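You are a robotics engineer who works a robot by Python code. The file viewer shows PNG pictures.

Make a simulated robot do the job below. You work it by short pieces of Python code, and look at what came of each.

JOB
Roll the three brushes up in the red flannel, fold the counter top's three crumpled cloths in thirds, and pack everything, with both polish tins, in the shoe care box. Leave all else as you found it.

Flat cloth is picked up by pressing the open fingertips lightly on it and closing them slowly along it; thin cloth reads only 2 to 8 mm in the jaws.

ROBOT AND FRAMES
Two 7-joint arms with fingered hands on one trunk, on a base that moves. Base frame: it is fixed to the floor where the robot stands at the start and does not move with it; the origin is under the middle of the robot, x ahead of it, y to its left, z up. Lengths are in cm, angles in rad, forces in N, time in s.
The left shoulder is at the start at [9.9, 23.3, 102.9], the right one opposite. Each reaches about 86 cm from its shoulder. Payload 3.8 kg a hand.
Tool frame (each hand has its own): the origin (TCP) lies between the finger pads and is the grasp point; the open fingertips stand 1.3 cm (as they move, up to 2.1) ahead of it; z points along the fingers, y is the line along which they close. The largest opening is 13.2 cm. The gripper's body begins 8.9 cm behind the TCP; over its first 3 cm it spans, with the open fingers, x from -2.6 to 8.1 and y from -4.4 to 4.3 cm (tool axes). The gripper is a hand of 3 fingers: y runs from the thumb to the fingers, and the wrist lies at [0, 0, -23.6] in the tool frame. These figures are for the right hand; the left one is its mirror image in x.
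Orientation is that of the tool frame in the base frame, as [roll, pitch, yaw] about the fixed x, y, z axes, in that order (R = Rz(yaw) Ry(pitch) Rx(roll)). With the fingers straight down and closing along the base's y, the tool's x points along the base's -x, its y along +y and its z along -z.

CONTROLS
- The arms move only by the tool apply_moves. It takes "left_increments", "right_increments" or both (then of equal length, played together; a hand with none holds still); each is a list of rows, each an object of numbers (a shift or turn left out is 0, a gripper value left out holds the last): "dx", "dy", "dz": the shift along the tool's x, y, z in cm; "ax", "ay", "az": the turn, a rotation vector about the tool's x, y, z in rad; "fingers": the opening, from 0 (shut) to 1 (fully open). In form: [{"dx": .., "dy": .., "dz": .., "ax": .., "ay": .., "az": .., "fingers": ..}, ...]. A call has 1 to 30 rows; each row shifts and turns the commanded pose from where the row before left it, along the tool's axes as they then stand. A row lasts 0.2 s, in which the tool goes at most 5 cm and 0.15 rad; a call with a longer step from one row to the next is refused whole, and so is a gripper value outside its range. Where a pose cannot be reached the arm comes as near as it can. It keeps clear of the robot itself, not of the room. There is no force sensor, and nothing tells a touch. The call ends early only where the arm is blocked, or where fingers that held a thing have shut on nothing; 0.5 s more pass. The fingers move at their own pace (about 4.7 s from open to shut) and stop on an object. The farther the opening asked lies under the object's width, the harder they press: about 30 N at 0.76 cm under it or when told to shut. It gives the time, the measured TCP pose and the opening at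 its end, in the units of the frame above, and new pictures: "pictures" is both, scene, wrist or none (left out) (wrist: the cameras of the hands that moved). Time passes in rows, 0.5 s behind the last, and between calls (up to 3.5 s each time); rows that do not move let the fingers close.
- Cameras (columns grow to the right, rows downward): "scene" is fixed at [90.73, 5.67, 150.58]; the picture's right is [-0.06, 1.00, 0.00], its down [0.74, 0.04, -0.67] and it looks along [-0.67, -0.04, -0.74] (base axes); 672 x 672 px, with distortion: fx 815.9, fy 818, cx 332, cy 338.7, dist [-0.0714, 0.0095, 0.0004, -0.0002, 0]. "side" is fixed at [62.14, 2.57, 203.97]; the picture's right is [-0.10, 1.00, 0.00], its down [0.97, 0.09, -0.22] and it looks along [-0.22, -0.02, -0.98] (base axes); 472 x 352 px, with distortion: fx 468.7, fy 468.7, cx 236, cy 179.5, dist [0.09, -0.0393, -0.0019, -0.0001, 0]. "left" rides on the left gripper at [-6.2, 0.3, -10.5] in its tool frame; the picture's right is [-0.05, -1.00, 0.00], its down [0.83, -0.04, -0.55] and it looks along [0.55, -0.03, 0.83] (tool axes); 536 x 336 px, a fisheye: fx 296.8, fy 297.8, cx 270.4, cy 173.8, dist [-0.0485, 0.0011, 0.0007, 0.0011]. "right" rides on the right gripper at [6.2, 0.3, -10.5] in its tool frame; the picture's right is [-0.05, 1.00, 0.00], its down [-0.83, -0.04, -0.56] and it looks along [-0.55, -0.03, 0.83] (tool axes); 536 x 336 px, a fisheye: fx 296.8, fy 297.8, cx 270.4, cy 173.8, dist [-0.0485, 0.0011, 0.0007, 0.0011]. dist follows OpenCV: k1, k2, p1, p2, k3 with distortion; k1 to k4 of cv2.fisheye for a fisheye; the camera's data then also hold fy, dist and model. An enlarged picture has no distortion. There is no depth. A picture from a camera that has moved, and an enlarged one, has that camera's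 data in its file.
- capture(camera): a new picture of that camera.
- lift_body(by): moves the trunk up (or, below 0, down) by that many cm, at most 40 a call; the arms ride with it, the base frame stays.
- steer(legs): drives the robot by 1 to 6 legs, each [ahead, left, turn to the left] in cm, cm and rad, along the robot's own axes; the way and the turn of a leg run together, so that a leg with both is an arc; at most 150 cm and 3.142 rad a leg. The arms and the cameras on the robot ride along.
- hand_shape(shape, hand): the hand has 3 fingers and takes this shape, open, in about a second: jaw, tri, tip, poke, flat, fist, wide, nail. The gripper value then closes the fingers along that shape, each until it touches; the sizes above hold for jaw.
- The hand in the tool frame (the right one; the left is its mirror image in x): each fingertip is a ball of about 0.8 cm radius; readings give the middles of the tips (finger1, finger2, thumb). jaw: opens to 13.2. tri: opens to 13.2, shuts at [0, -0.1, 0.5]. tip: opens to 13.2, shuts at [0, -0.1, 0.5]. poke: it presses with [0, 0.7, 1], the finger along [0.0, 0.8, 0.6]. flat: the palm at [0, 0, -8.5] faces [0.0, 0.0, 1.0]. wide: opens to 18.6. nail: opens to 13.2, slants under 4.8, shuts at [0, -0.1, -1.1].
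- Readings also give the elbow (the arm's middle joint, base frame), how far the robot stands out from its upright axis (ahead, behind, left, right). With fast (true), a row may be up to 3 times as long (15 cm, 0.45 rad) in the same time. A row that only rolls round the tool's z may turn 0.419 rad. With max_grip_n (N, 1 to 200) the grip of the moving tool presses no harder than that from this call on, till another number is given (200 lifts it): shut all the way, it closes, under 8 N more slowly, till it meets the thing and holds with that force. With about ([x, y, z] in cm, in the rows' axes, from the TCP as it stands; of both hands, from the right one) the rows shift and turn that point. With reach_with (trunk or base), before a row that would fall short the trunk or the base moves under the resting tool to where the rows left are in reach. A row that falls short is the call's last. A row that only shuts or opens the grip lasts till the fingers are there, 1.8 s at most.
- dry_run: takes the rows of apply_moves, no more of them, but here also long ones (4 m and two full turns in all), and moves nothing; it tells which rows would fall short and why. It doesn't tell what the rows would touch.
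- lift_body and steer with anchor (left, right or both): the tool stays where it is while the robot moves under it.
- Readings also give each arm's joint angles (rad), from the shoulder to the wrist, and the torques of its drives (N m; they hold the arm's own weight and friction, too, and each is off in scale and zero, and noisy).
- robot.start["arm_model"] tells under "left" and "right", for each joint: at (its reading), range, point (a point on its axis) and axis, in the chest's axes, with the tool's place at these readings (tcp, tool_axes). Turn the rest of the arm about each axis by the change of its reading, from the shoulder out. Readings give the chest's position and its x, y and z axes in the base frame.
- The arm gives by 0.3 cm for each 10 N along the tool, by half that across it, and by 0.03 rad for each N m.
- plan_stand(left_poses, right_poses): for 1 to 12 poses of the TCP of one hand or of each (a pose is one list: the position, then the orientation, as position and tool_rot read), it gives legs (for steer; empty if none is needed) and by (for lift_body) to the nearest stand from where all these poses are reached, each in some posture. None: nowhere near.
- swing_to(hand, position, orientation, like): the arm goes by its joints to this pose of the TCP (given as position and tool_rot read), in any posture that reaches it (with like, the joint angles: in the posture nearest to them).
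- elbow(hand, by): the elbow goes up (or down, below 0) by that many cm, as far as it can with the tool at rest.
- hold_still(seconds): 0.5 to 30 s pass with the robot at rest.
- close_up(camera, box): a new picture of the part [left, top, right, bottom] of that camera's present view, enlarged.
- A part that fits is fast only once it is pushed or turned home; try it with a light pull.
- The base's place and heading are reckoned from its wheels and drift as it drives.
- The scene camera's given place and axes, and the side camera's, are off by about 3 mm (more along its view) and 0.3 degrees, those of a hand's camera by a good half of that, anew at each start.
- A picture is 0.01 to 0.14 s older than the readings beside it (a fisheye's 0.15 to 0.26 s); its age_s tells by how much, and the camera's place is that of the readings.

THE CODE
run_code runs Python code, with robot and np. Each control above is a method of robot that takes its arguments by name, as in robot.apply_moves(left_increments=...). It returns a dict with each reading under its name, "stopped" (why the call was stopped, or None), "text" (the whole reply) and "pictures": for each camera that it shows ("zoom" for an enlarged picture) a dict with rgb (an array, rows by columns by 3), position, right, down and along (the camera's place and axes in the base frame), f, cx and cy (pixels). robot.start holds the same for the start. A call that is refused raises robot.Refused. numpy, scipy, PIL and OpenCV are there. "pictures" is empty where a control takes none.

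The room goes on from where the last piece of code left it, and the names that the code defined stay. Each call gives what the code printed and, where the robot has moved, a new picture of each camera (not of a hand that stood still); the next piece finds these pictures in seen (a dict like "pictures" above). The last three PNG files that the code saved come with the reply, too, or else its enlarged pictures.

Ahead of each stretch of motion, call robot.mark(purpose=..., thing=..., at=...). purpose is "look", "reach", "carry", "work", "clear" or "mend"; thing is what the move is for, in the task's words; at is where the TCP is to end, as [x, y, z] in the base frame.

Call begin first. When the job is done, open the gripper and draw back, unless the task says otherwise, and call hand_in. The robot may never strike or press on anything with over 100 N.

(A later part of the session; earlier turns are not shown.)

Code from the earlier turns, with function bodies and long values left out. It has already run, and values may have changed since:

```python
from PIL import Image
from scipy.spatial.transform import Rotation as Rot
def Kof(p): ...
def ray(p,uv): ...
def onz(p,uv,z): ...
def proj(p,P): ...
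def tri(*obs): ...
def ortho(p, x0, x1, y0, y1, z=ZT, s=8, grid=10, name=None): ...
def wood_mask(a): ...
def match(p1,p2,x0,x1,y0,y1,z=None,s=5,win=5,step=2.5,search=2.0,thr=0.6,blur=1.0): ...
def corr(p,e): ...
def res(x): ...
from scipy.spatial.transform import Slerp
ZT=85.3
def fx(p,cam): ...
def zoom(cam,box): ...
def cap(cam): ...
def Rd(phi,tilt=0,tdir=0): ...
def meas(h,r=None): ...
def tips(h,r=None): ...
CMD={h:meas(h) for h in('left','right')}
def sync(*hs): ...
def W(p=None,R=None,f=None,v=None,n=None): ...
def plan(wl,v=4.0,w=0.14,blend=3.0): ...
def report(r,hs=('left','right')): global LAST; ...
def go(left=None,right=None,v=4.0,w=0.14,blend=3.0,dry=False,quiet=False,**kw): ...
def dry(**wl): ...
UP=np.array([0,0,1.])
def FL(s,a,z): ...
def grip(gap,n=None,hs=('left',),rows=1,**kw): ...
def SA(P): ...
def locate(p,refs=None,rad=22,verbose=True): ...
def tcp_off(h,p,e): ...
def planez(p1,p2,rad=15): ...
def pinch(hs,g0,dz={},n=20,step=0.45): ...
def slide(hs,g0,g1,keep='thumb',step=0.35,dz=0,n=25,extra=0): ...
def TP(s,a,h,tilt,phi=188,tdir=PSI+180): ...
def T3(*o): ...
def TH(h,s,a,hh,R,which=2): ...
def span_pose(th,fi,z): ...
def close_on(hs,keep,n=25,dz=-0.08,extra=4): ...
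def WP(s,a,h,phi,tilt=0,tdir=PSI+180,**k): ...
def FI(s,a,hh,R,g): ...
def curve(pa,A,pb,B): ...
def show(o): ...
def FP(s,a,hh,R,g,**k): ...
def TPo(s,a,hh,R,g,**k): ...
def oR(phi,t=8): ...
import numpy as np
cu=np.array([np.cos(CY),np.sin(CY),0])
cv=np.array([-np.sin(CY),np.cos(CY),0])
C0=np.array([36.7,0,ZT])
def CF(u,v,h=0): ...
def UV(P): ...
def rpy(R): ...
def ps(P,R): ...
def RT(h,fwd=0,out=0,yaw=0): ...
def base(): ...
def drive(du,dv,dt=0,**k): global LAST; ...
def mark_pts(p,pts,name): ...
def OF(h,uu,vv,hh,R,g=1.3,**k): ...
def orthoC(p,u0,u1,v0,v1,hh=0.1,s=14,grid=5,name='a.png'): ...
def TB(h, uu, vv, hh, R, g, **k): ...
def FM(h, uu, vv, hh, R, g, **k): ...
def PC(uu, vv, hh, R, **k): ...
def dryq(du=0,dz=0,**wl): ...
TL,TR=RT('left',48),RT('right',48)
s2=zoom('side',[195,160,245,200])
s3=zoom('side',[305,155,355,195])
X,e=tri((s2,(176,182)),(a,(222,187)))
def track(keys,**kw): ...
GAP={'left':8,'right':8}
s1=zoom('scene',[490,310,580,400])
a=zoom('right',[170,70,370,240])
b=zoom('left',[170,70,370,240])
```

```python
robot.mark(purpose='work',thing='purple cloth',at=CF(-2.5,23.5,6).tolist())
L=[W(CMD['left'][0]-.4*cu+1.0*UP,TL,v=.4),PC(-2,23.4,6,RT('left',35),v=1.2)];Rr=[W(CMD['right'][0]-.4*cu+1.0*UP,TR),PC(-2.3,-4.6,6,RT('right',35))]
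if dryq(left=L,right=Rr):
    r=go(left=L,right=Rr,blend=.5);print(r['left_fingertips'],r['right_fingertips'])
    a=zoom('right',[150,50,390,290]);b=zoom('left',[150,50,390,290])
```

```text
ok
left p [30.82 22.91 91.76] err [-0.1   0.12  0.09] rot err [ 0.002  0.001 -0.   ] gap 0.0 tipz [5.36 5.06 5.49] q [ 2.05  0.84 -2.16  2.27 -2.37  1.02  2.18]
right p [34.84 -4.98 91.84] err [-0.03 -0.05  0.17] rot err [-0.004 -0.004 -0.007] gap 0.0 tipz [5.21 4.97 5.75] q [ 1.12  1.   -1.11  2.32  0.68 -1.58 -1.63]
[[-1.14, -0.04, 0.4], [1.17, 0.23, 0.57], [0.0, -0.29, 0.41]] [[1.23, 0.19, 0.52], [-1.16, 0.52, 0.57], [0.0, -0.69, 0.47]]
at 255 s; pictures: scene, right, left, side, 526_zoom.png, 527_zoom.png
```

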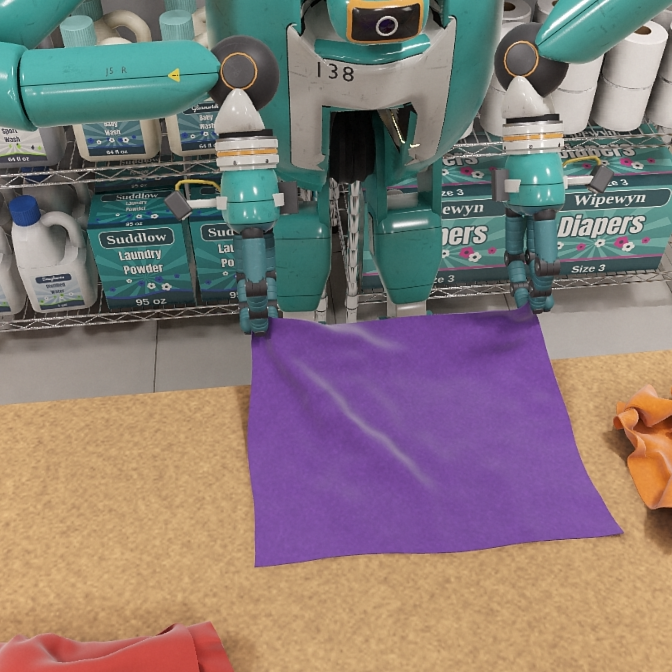

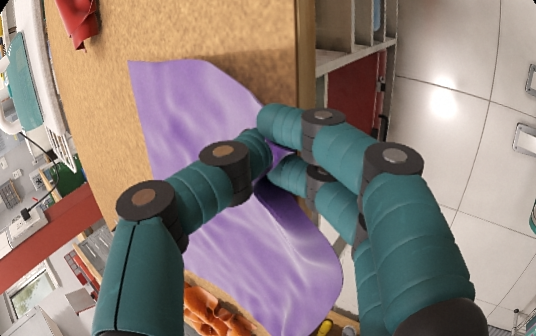

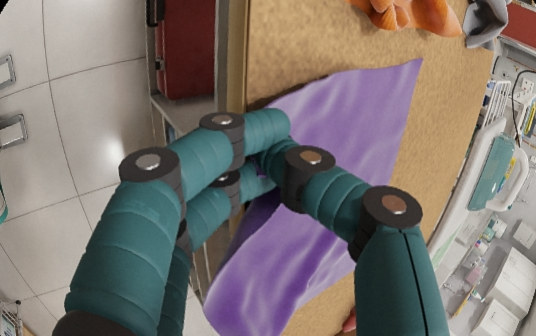

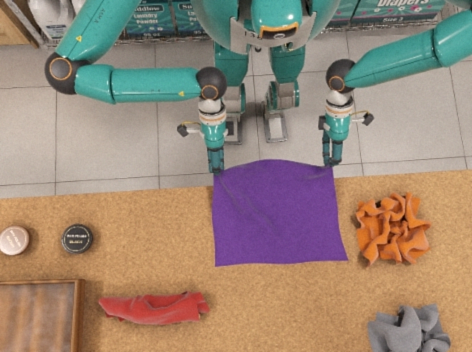

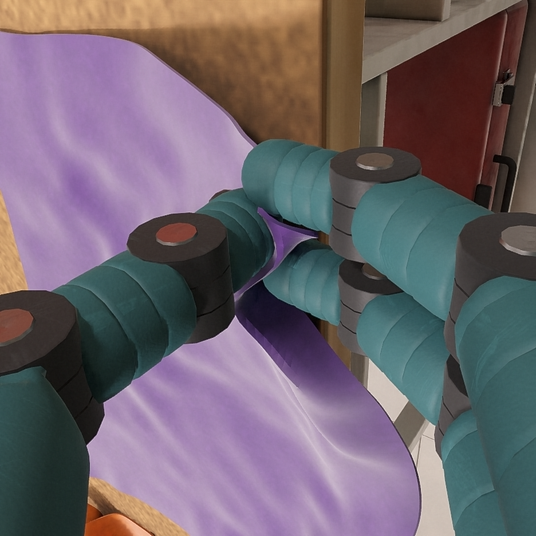

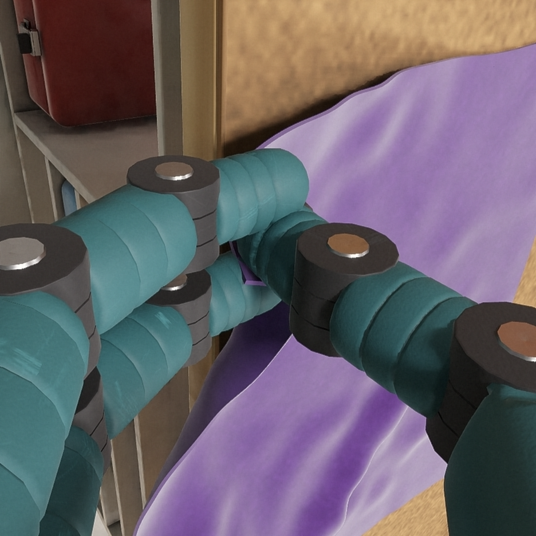

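```python
L=[PC(-3.5,24.2,11,RT('left',22)),PC(-4.5,24.5,16,RT('left',12))];Rr=[PC(-3.8,-5,11,RT('right',22)),PC(-4.8,-5.1,16,RT('right',12))]
if dryq(left=L,right=Rr):
    r=go(left=L,right=Rr,v=1.5);print(r['left_fingertips'],r['right_fingertips'])
    ps_=cap('scene');orthoC(ps_,-12,24,-12,34,s=16,name='a.png');zs=zoom('scene',[190,130,630,570]);Image.fromarray(zs['rgb']).save('b.png')
```

```text
ok
left p [ 28.38  23.7  101.83] err [-0.07  0.18  0.09] rot err [ 0.    -0.003 -0.001] gap 0.0 tipz [15.35 15.23 15.39] q [ 2.35  1.01 -2.12  2.09 -1.32  0.92  1.32]
right p [ 32.54  -5.76 101.91] err [-0.1   0.02  0.17] rot err [-0.003 -0.001  0.004] gap 0.0 tipz [15.27 15.14 15.49] q [ 1.36  1.03 -0.88  2.12  1.44 -1.76 -1.81]
[[-1.14, -0.04, 0.4], [1.24, 0.16, 0.48], [0.0, -0.29, 0.41]] [[1.23, 0.19, 0.52], [-1.16, 0.52, 0.57], [0.0, -0.69, 0.47]]
at 257 s; pictures: scene, right, left, side, a.png, b.png
```

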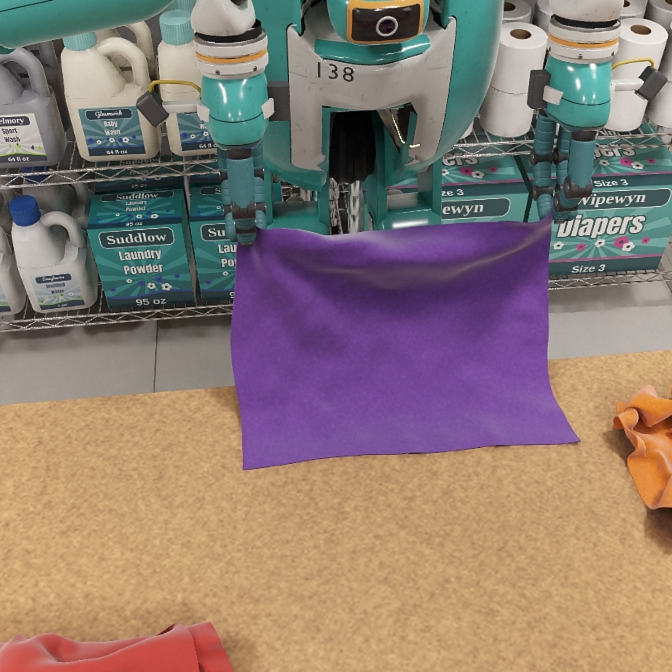

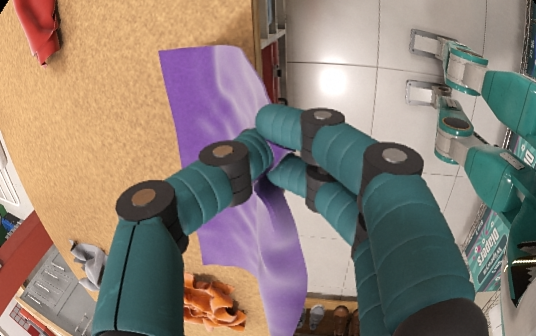

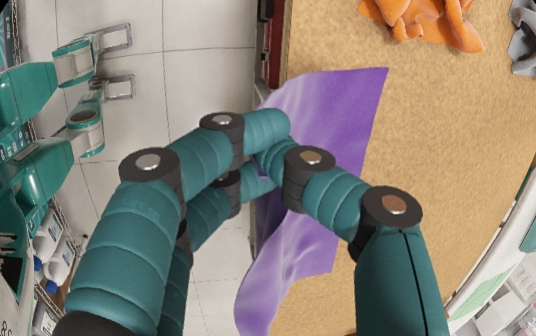

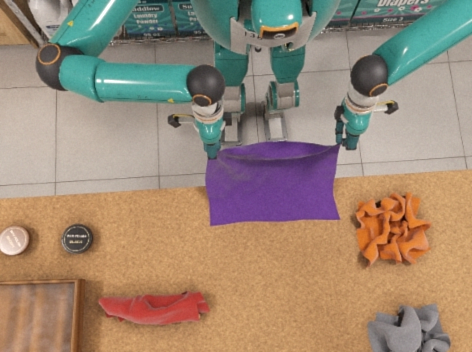

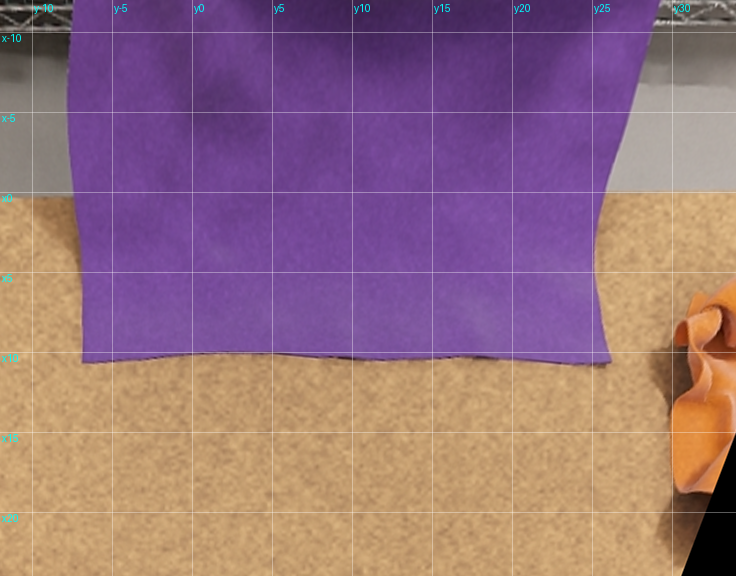

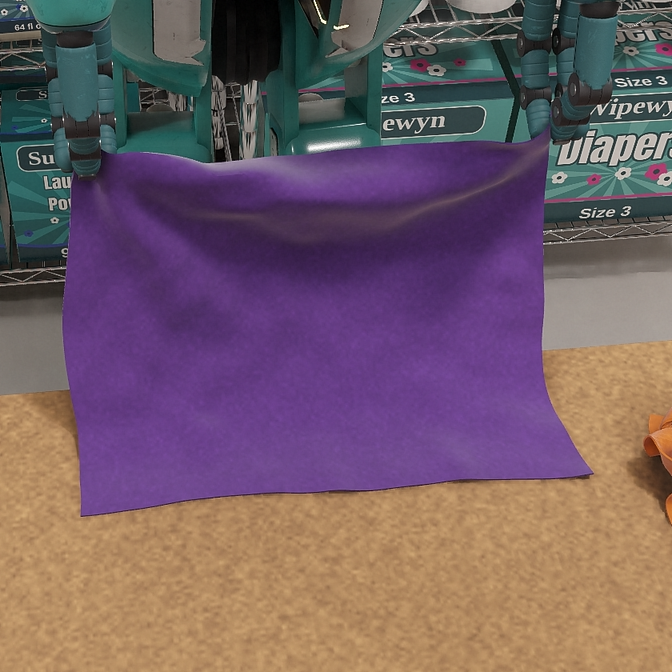

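```python
L=[PC(-5.2,24.9,19.8,RT('left',10))];Rr=[PC(-5.5,-6.1,19.8,RT('right',10))]
if dryq(left=L,right=Rr):
    r=go(left=L,right=Rr,v=.9);print(r['left_fingertips'],r['right_fingertips'])
    ps_=cap('scene');orthoC(ps_,-12,24,-12,34,s=16,name='a.png');zs=zoom('scene',[190,80,630,520]);Image.fromarray(zs['rgb']).save('b.png')
```

```text
ok
left p [ 27.63  23.86 105.7 ] err [-0.08  0.05  0.16] rot err [ 0.002 -0.002 -0.002] gap 0.0 tipz [19.22 19.1  19.25] q [ 2.39  1.06 -2.07  2.06 -1.19  1.03  1.21]
right p [ 32.02  -6.87 105.72] err [-0.09  0.    0.18] rot err [ 0.001 -0.005 -0.   ] gap 0.0 tipz [19.07 18.97 19.28] q [ 1.46  1.09 -0.88  2.1   1.58 -1.76 -1.83]
[[-1.14, -0.04, 0.4], [1.24, 0.16, 0.48], [0.0, -0.29, 0.41]] [[1.23, 0.19, 0.52], [-1.16, 0.52, 0.57], [0.0, -0.69, 0.47]]
at 258 s; pictures: scene, right, left, side, a.png, b.png
```

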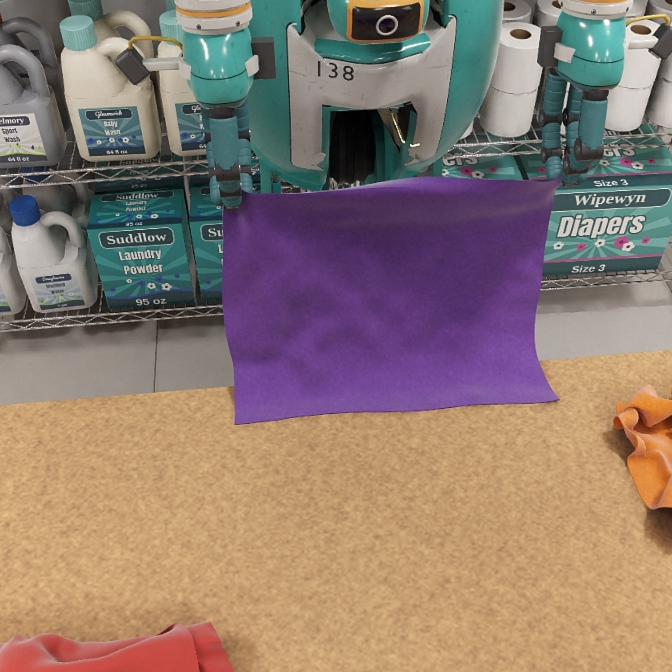

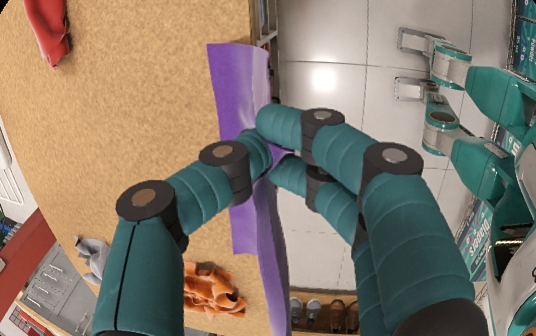

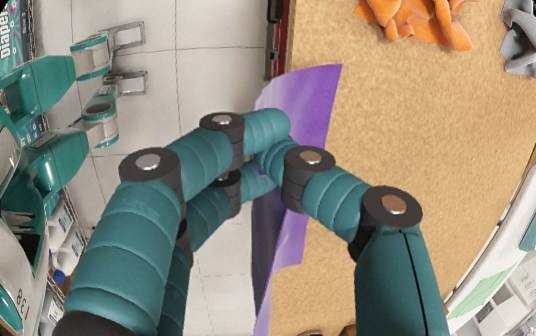

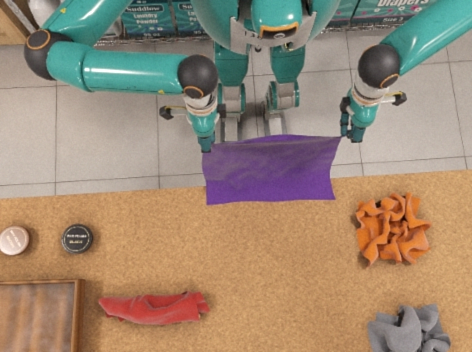

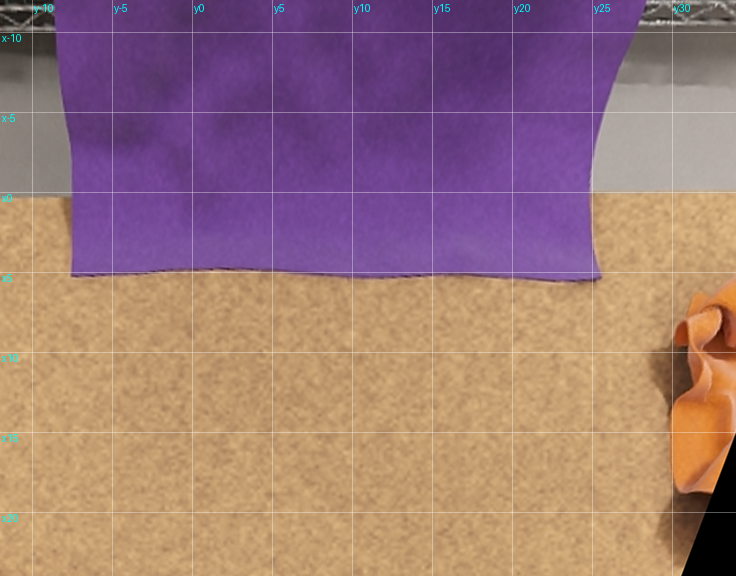

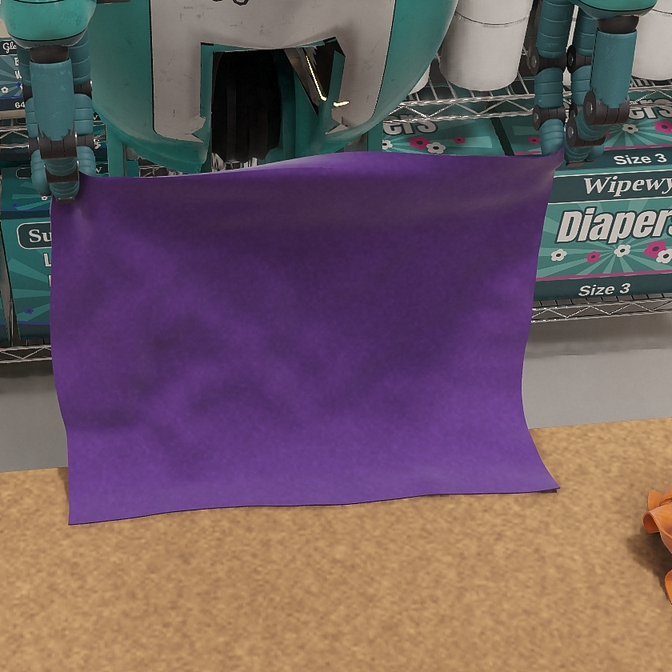

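```python
def both(seq,vl,vr,dl=(0.25,0),dr=(-0.1,0)):
    return dict(left=[PC(u_+dl[0],vl,h_+dl[1],RT('left',t_)) for u_,h_,t_ in seq],right=[PC(u_+dr[0],vr,h_+dr[1],RT('right',t_)) for u_,h_,t_ in seq])
a_=both([(-3.8,13.8,10),(2,13,8),(7,10,6),(10,6.5,6)],24.9,-6.35)
if dryq(**a_):
    r=go(**a_,v=1.3,blend=2);print(r['left_fingertips'],r['right_fingertips'])
    pd=cap('side');orthoC(pd,-12,24,-12,34,s=16,name='a.png');zs=zoom('scene',[190,220,630,560]);Image.fromarray(zs['rgb']).save('b.png')
```

```text
ok
left p [43.02 26.11 92.35] err [ 0.   -0.05  0.1 ] rot err [-0.006 -0.004 -0.004] gap 0.0 tipz [5.85 5.76 5.87] q [ 1.94  0.72 -2.01  1.32 -1.13  1.    0.8 ]
right p [47.39 -4.74 92.44] err [-0.01  0.04  0.19] rot err [ 0.002 -0.002  0.001] gap 0.0 tipz [5.75 5.72 5.95] q [ 1.38  0.79 -1.06  1.38  1.33 -1.56 -2.31]
[[-1.14, -0.04, 0.4], [1.24, 0.16, 0.48], [0.0, -0.29, 0.41]] [[1.24, 0.14, 0.58], [-1.16, 0.52, 0.57], [0.0, -0.69, 0.47]]
at 263 s; pictures: scene, right, left, side, a.png, b.png
```

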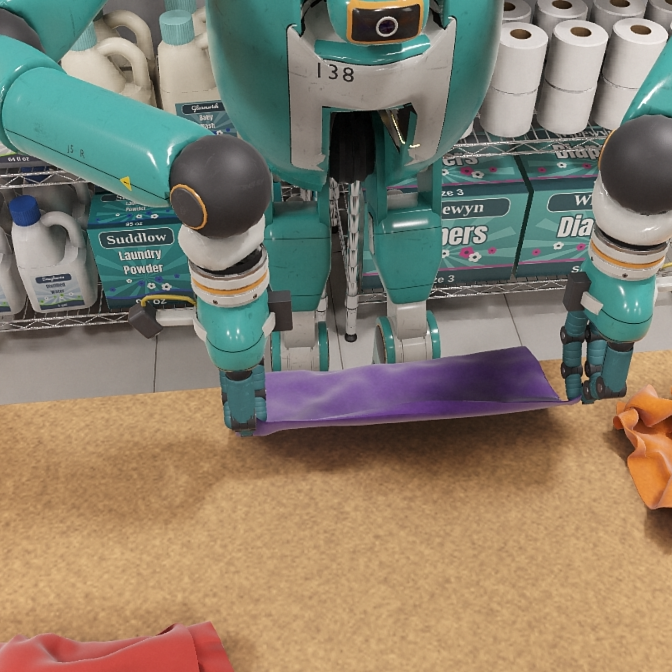

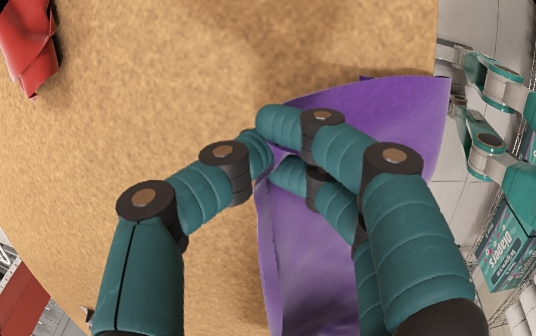

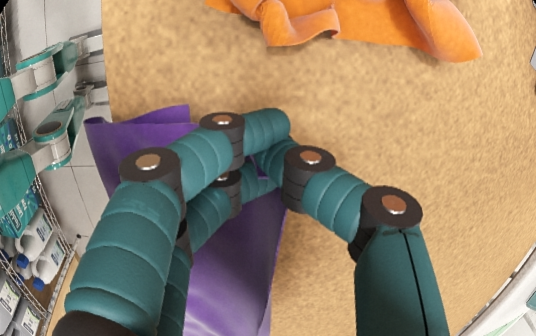

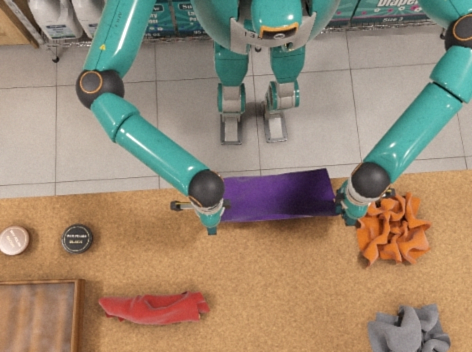

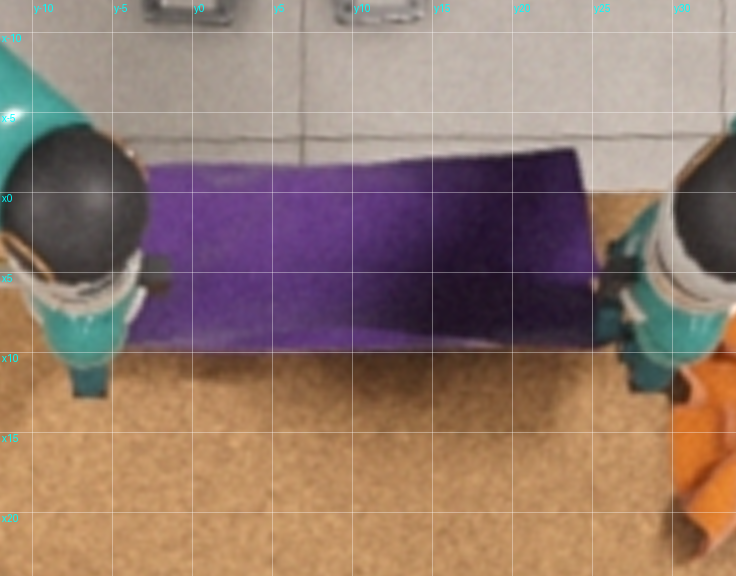

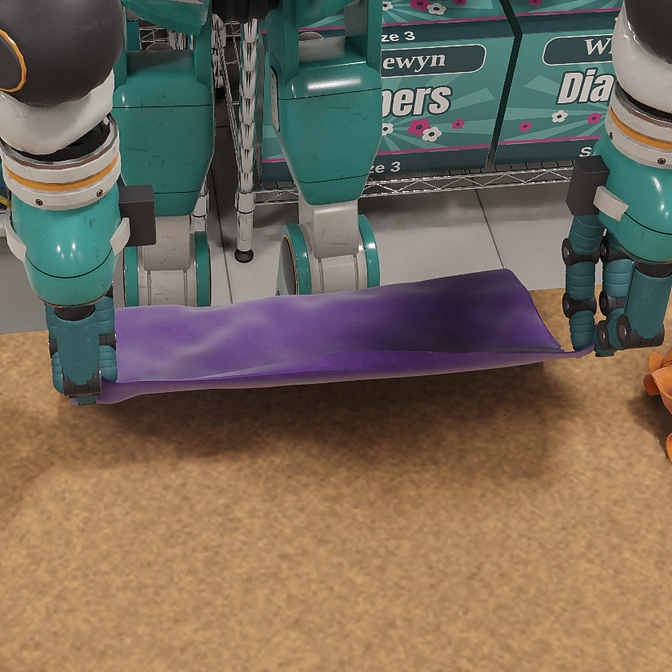

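```python
pr=seen['right'];pl=seen['left']
a=zoom('right',[270,30,480,200]);b=zoom('left',[60,60,270,230])
print('R far corner',UV(onz(pr,(360,76),ZT+.1)),'fold',UV(onz(pr,(450,78),ZT+.7)),'edge',UV(onz(pr,(437,50),ZT)))
print('L far corner',UV(onz(pl,(188,104),ZT+.1)),'fold',UV(onz(pl,(85,121),ZT+.7)),'edge',UV(onz(pl,(103,80),ZT)))
```

```text
R far corner [ 4.95 -7.95  0.1 ] fold [-0.98 -8.56  0.7 ] edge [ -0.13 -10.14   0.  ]
L far corner [ 5.86 24.53  0.1 ] fold [-1.43 24.1   0.7 ] edge [ 0.17 26.57  0.  ]
at 263 s; pictures: 544_zoom.png, 545_zoom.png
```

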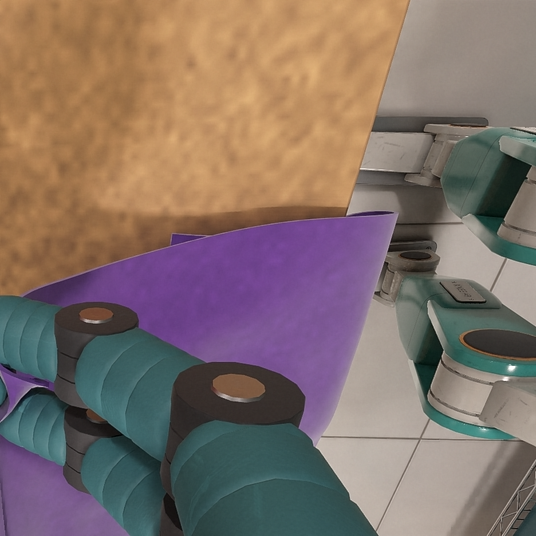

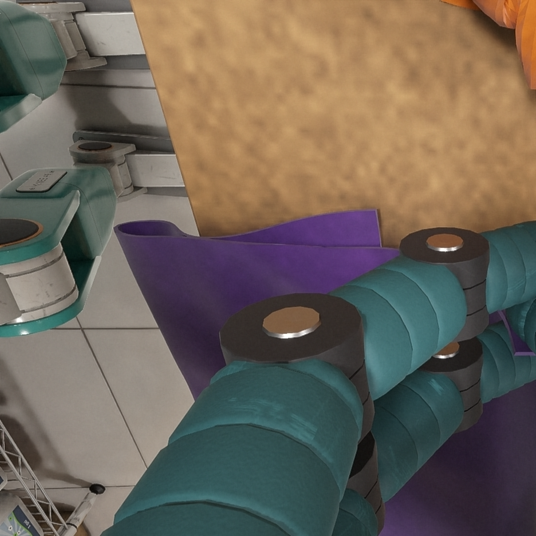

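```python
s3=zoom('side',[305,155,365,200])
X,e=tri((b,(116,229)),(zs,(508,270)));print('L fold',UV(X),e)
for X,e in curve(b,[(116,229),(160,236),(220,240),(300,246),(390,248)],zs,[(505,268),(520,285),(535,312),(550,335),(562,350),(580,352)]): print('L side',UV(X),e)
# right end: assume the side edge lies in the plane v=-7.8
def onv(p,uv,v):
    d=ray(p,uv)[0];o=np.array(p['position']);t=(v-(o-C0)@cv)/(d@cv);return UV(o+t*d)
for uv in((397,213),(350,215),(250,228),(130,260),(25,292)): print('R',onv(a,uv,-7.9))
for uv in((116,229),(160,236),(220,240),(300,246),(390,248)): print('L',onv(b,uv,24.0))
```

```text
L fold [-1.82 23.86  0.27] [0.0, 0.0]
L side [-1.86 23.83  0.18] 0.0
L side [-0.3  23.9   0.89] 0.01
L side [ 1.6  24.03  1.41] 0.01
L side [ 3.98 24.09  1.99] 0.01
L side [ 6.6  24.33  2.65] 0.0
R [-2.6  -7.9  -2.06]
R [-1.1  -7.9  -1.95]
R [ 2.45 -7.9  -0.59]
R [ 6.5  -7.9   2.54]
R [ 9.27 -7.9   4.98]
L [-1.61 24.    0.6 ]
L [-0.18 24.    1.11]
L [ 1.57 24.    1.38]
L [ 3.91 24.    1.78]
L [ 6.49 24.    1.91]
at 263 s; pictures: 546_zoom.png
```

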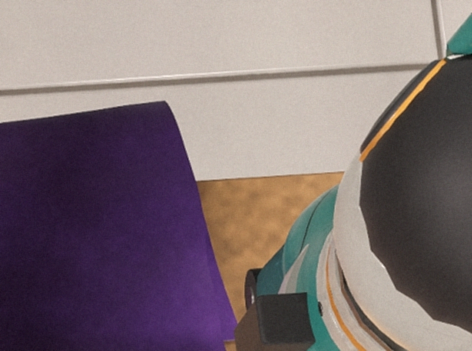

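```python
X,e=tri((s3,(165,102)),(zs,(508,270)));print(UV(X),e)
X,e=tri((s3,(165,102)),(b,(116,229)));print(UV(X),e)
print('edge',UV(onz(s3,(260,177),ZT)),UV(onz(zs,(560,290),ZT)))
s2=zoom('side',[200,160,340,230])
```

```text
[-2.88 24.27 -0.94] [0.09, 0.09]
[-2.4  23.82 -0.14] [0.34, 0.34]
edge [ 0.06 26.88  0.  ] [ 0.16 27.13  0.  ]
at 263 s; pictures: 547_zoom.png
```

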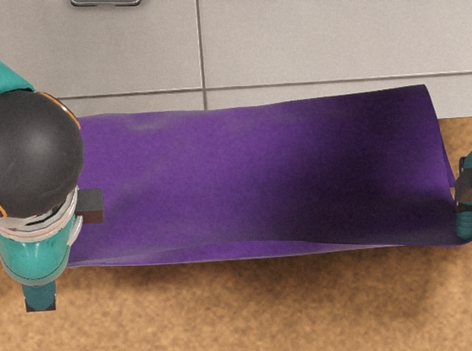

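```python
def seqs(h,seq,vv): return [PC(u_,vv,h_,RT(h,t_)) for u_,h_,t_ in seq]
a_=dict(left=seqs('left',[(5,10.5,8),(-1.2,11.6,10),(4.5,10,8),(9.6,5,6)],24.8),right=seqs('right',[(4.5,9.5,8),(-1.8,9.2,10),(3.3,8.2,8),(7.6,4.5,6)],-6.35))
if dryq(**a_):
    r=go(**a_,v=1.5,blend=1);print(r['left_fingertips'],r['right_fingertips'])
    pd=cap('side');orthoC(pd,-12,24,-12,34,s=16,name='a.png');zs=zoom('scene',[190,220,630,560]);Image.fromarray(zs['rgb']).save('b.png')
```

```text
ok
left p [42.3  25.98 90.89] err [-0.09  0.02  0.14] rot err [-0.005 -0.006 -0.004] gap 0.0 tipz [4.39 4.3  4.41] q [ 1.93  0.72 -2.03  1.36 -1.16  0.96  0.84]
right p [45.08 -5.07 90.42] err [-0.05  0.06  0.17] rot err [ 0.003 -0.004 -0.006] gap 0.0 tipz [3.73 3.7  3.93] q [ 1.32  0.83 -1.07  1.49  1.31 -1.53 -2.23]
[[-1.14, -0.04, 0.4], [1.24, 0.16, 0.48], [0.0, -0.29, 0.41]] [[1.24, 0.14, 0.58], [-1.16, 0.52, 0.57], [0.0, -0.69, 0.47]]
at 267 s; pictures: scene, right, left, side, a.png, b.png
```

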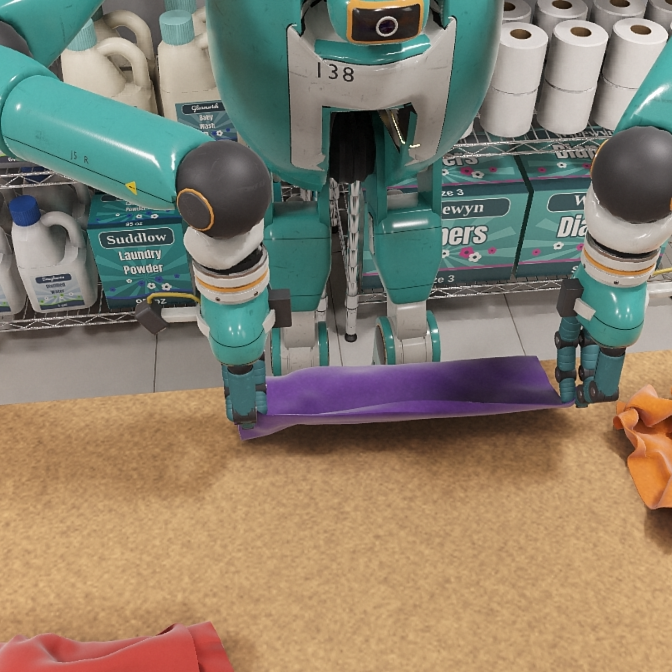

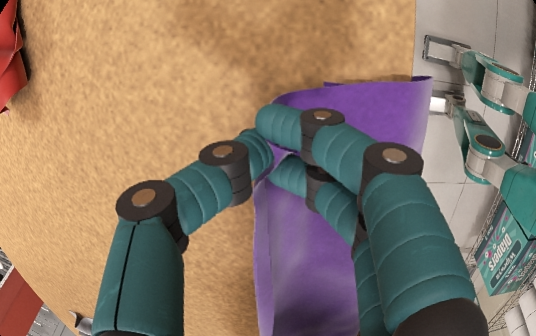

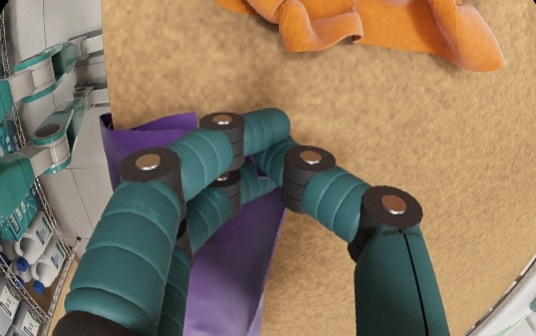

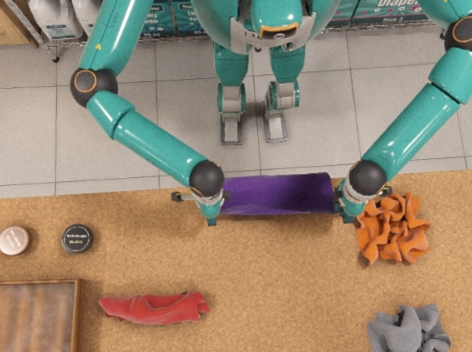

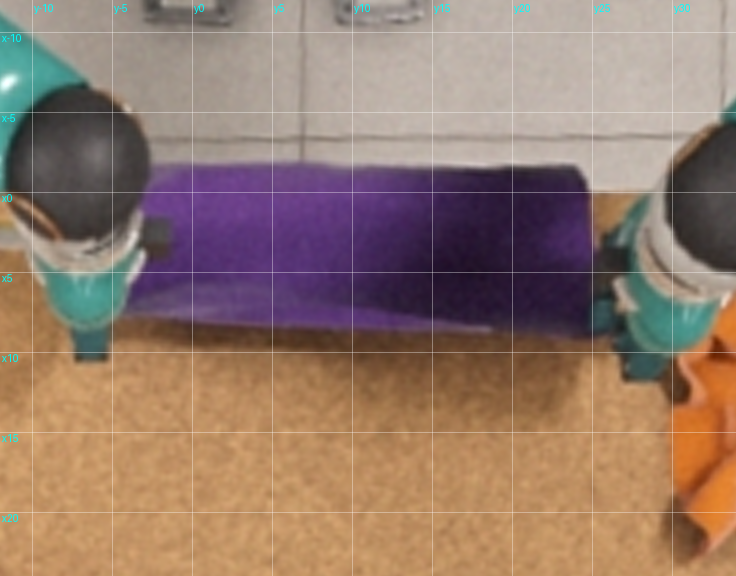

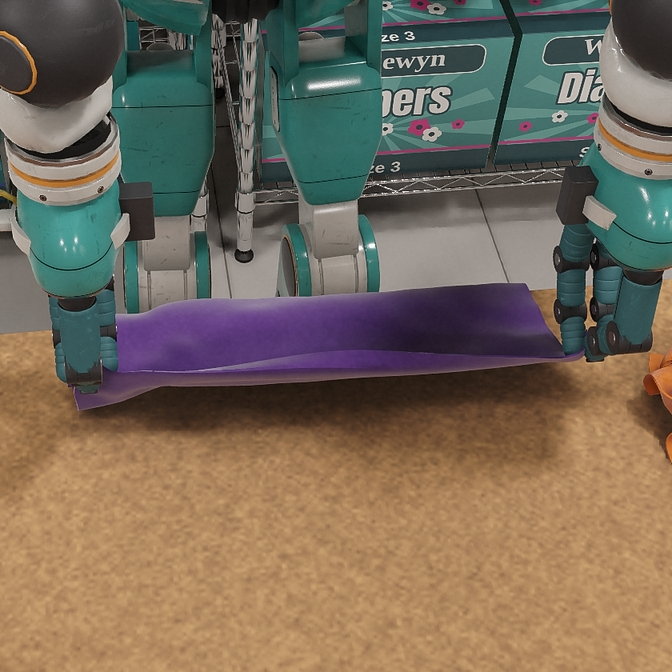

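```python
a=zoom('right',[360,40,470,150]);b=zoom('left',[70,80,180,190])
pr=seen['right'];pl=seen['left']
print('R far corner',UV(onz(pr,(324,82),ZT+.1)),'L far corner',UV(onz(pl,(196,113),ZT+.1)))
```

```text
R far corner [ 4.99 -8.    0.1 ] L far corner [ 5.82 24.49  0.1 ]
at 267 s; pictures: 553_zoom.png, 554_zoom.png
```

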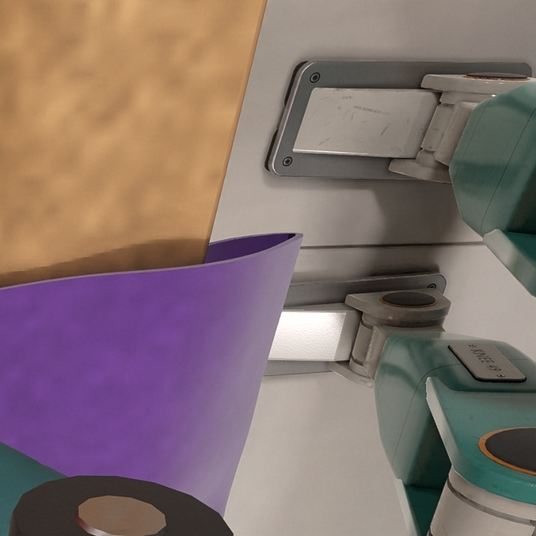

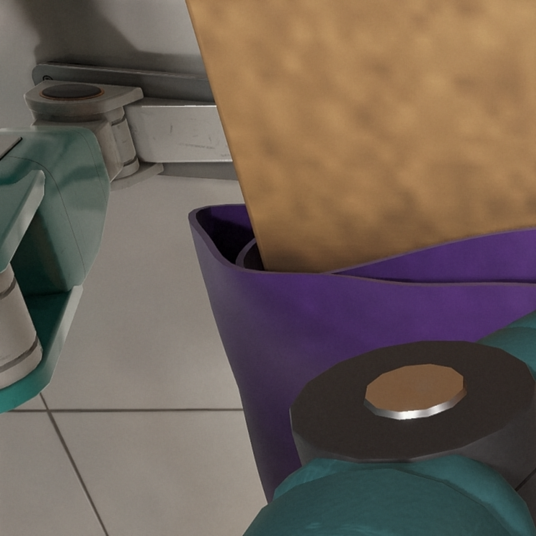

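```python
print([onv(a,uv,-8.05).tolist() for uv in((302,234),(250,255),(205,266))],[onv(b,uv,23.7).tolist() for uv in((191,213),(215,255),(260,272))])
a_=dict(left=seqs('left',[(6.5,7.2,12),(2.5,6.8,25),(-0.5,4.2,38),(-1.6,2.2,45)],24.7),right=seqs('right',[(5.2,6.2,12),(2.0,6.0,25),(-0.6,3.8,38),(-1.6,2.2,45)],-6.5))
if dryq(**a_):
    r=go(**a_,v=1.3,w=.1,blend=1.5);print(r['left_fingertips'],r['right_fingertips'])
    pd=cap('side');orthoC(pd,-12,24,-12,34,s=16,name='a.png');zs=zoom('scene',[190,220,630,560]);Image.fromarray(zs['rgb']).save('b.png')
```

```text
[[-2.66, -8.05, -2.63], [-1.26, -8.05, -1.29], [-0.32, -8.05, -0.67]] [[-1.75, 23.7, -2.37], [-0.58, 23.7, -0.47], [0.4, 23.7, 0.21]]
ok
left p [31.03 24.14 87.95] err [-0.03  0.02  0.13] rot err [ 0.003  0.004 -0.001] gap 0.0 tipz [1.54 1.39 1.81] q [ 1.87  0.79 -2.19  2.29 -2.72  1.25  2.36]
right p [35.73 -6.72 87.85] err [-0.06 -0.    0.03] rot err [ 0.    -0.001  0.002] gap 0.0 tipz [1.24 1.05 1.84] q [ 0.99  1.04 -1.24  2.34  0.3  -1.46 -1.56]
[[-1.17, -0.05, 0.5], [1.24, 0.16, 0.48], [0.02, -0.24, 0.29]] [[1.24, 0.14, 0.58], [-1.17, 0.4, 0.59], [-0.04, -0.58, 0.46]]
at 270 s; pictures: scene, right, left, side, a.png, b.png
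```

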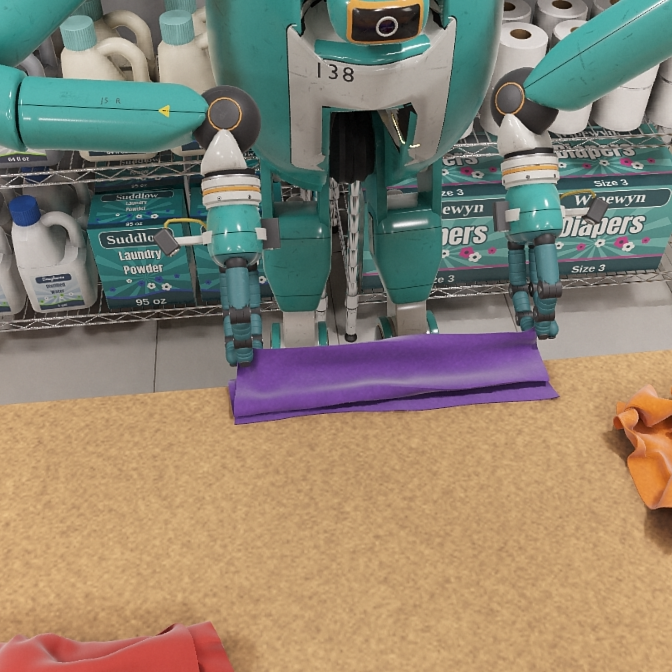

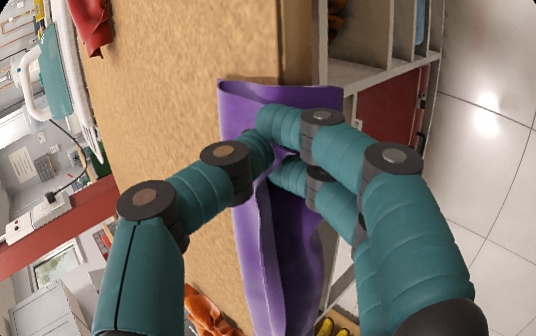

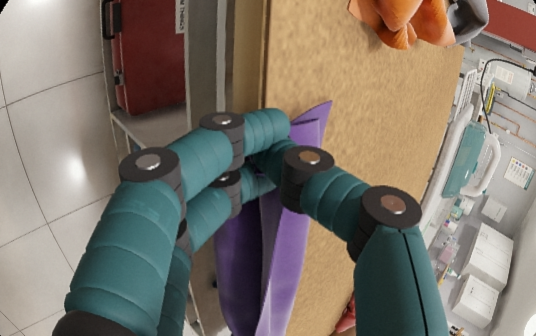

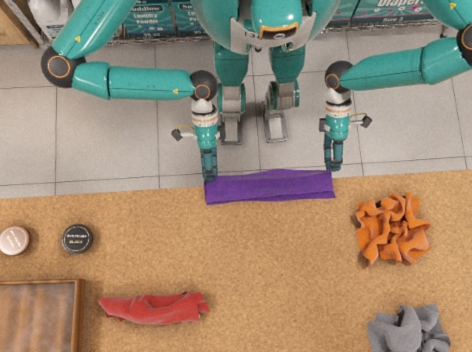

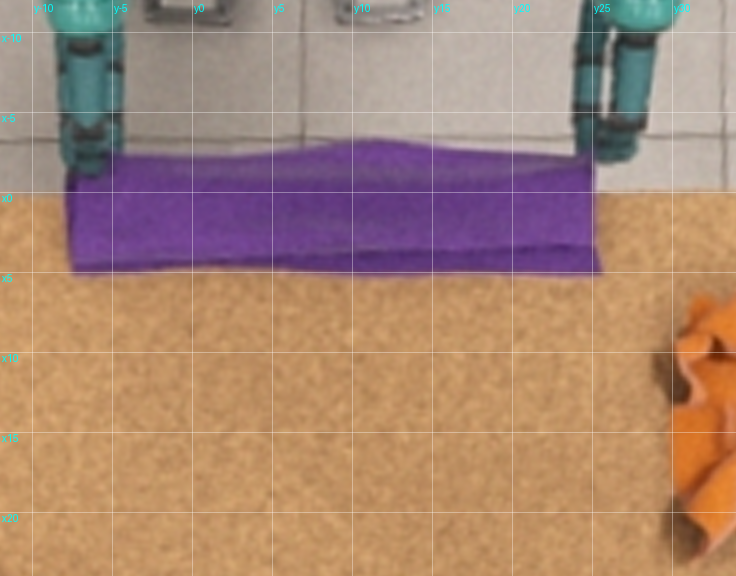

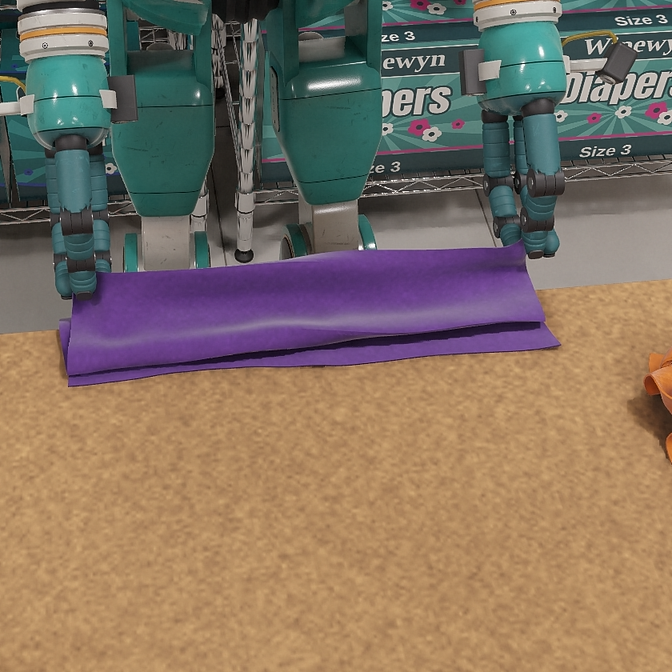

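```python
a=zoom('right',[200,40,380,220]);b=zoom('left',[180,60,360,335])
pr=seen['right']
print([onv(pr,uv,-8.05).tolist() for uv in((342,87),(310,87),(280,84),(219,79))])
```

```text
[[-1.66, -8.05, -3.22], [-0.42, -8.05, -2.03], [1.18, -8.05, -1.44], [5.14, -8.05, -0.21]]
at 270 s; pictures: 560_zoom.png, 561_zoom.png
```

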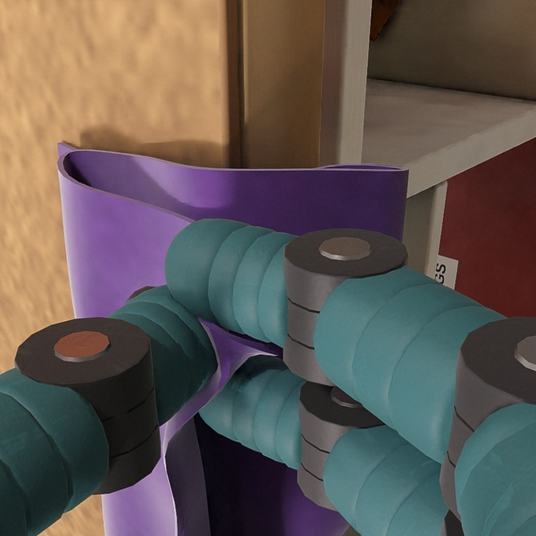

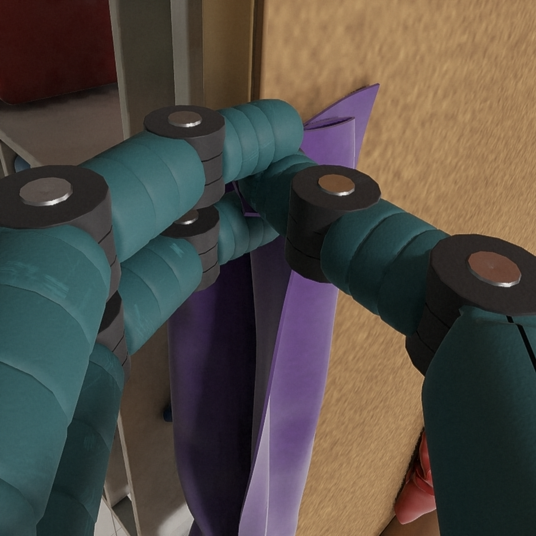

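```python
def onu(p,uv,u):
    d=ray(p,uv)[0];o=np.array(p['position']);t=(u-(o-C0)@cu)/(d@cu);return UV(o+t*d)
pl=seen['left']
for uu in(-1.0,-1.8):
    print(uu,'R',[onu(pr,uv,uu).tolist() for uv in((342,87),(340,112),(322,250),(321,285),(312,320))])
    print(uu,'L',[onu(pl,uv,uu).tolist() for uv in((214,225),(215,255),(220,290),(228,325))])
s3=zoom('side',[305,155,355,205]);s4=zoom('scene',[480,310,580,410])
```

```text
-1.0 R [[-1.0, -7.67, -4.3], [-1.0, -6.13, -4.2], [-1.0, 5.08, -3.39], [-1.0, 10.66, -3.94], [-1.0, 16.95, -3.22]]
-1.0 L [[-1.0, 15.94, -3.44], [-1.0, 12.25, -3.8], [-1.0, 7.03, -3.78], [-1.0, 0.13, -3.28]]
-1.8 R [[-1.8, -8.13, -3.0], [-1.8, -6.73, -2.91], [-1.8, 3.44, -2.17], [-1.8, 8.5, -2.67], [-1.8, 14.21, -2.01]]
-1.8 L [[-1.8, 17.35, -2.19], [-1.8, 14.01, -2.52], [-1.8, 9.28, -2.5], [-1.8, 3.02, -2.04]]
at 270 s; pictures: 562_zoom.png, 563_zoom.png
```

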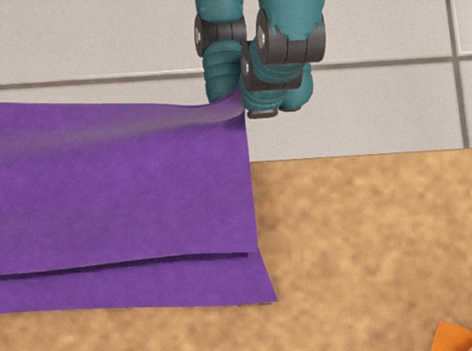

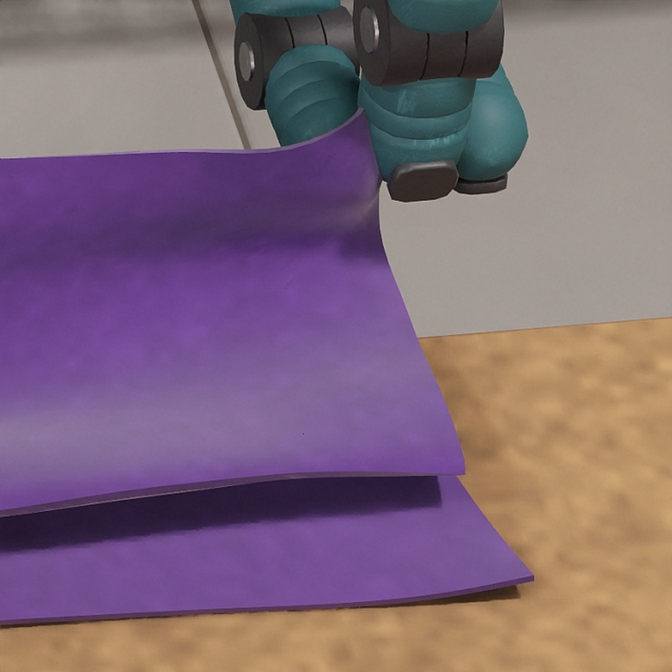

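```python
robot.mark(purpose='clear',thing='purple cloth',at=CF(-5,26,5).tolist())
p,R=CMD['left']
L=[W(p-0.4*R[:,1]-.5*UP,R,f=2.2,n=4),W(p-0.4*R[:,1]-.8*UP-2.8*cu+1.0*cv,RT('left',41),v=1.0)]
if dryq(left=L):
    r=go(left=L,blend=0)
    zs=zoom('scene',[190,220,630,560]);a=zoom('right',[200,150,380,335])
```

```text
ok
left p [28.36 24.85 87.42] err [-0.06  0.12  0.12] rot err [ 0.003 -0.004 -0.002] gap 2.26 tipz [-0.33 -0.28  2.27] q [ 1.86  0.83 -2.19  2.35 -2.7   1.24  2.34]
at 273 s; pictures: scene, left, side, 566_zoom.png, 567_zoom.png
```

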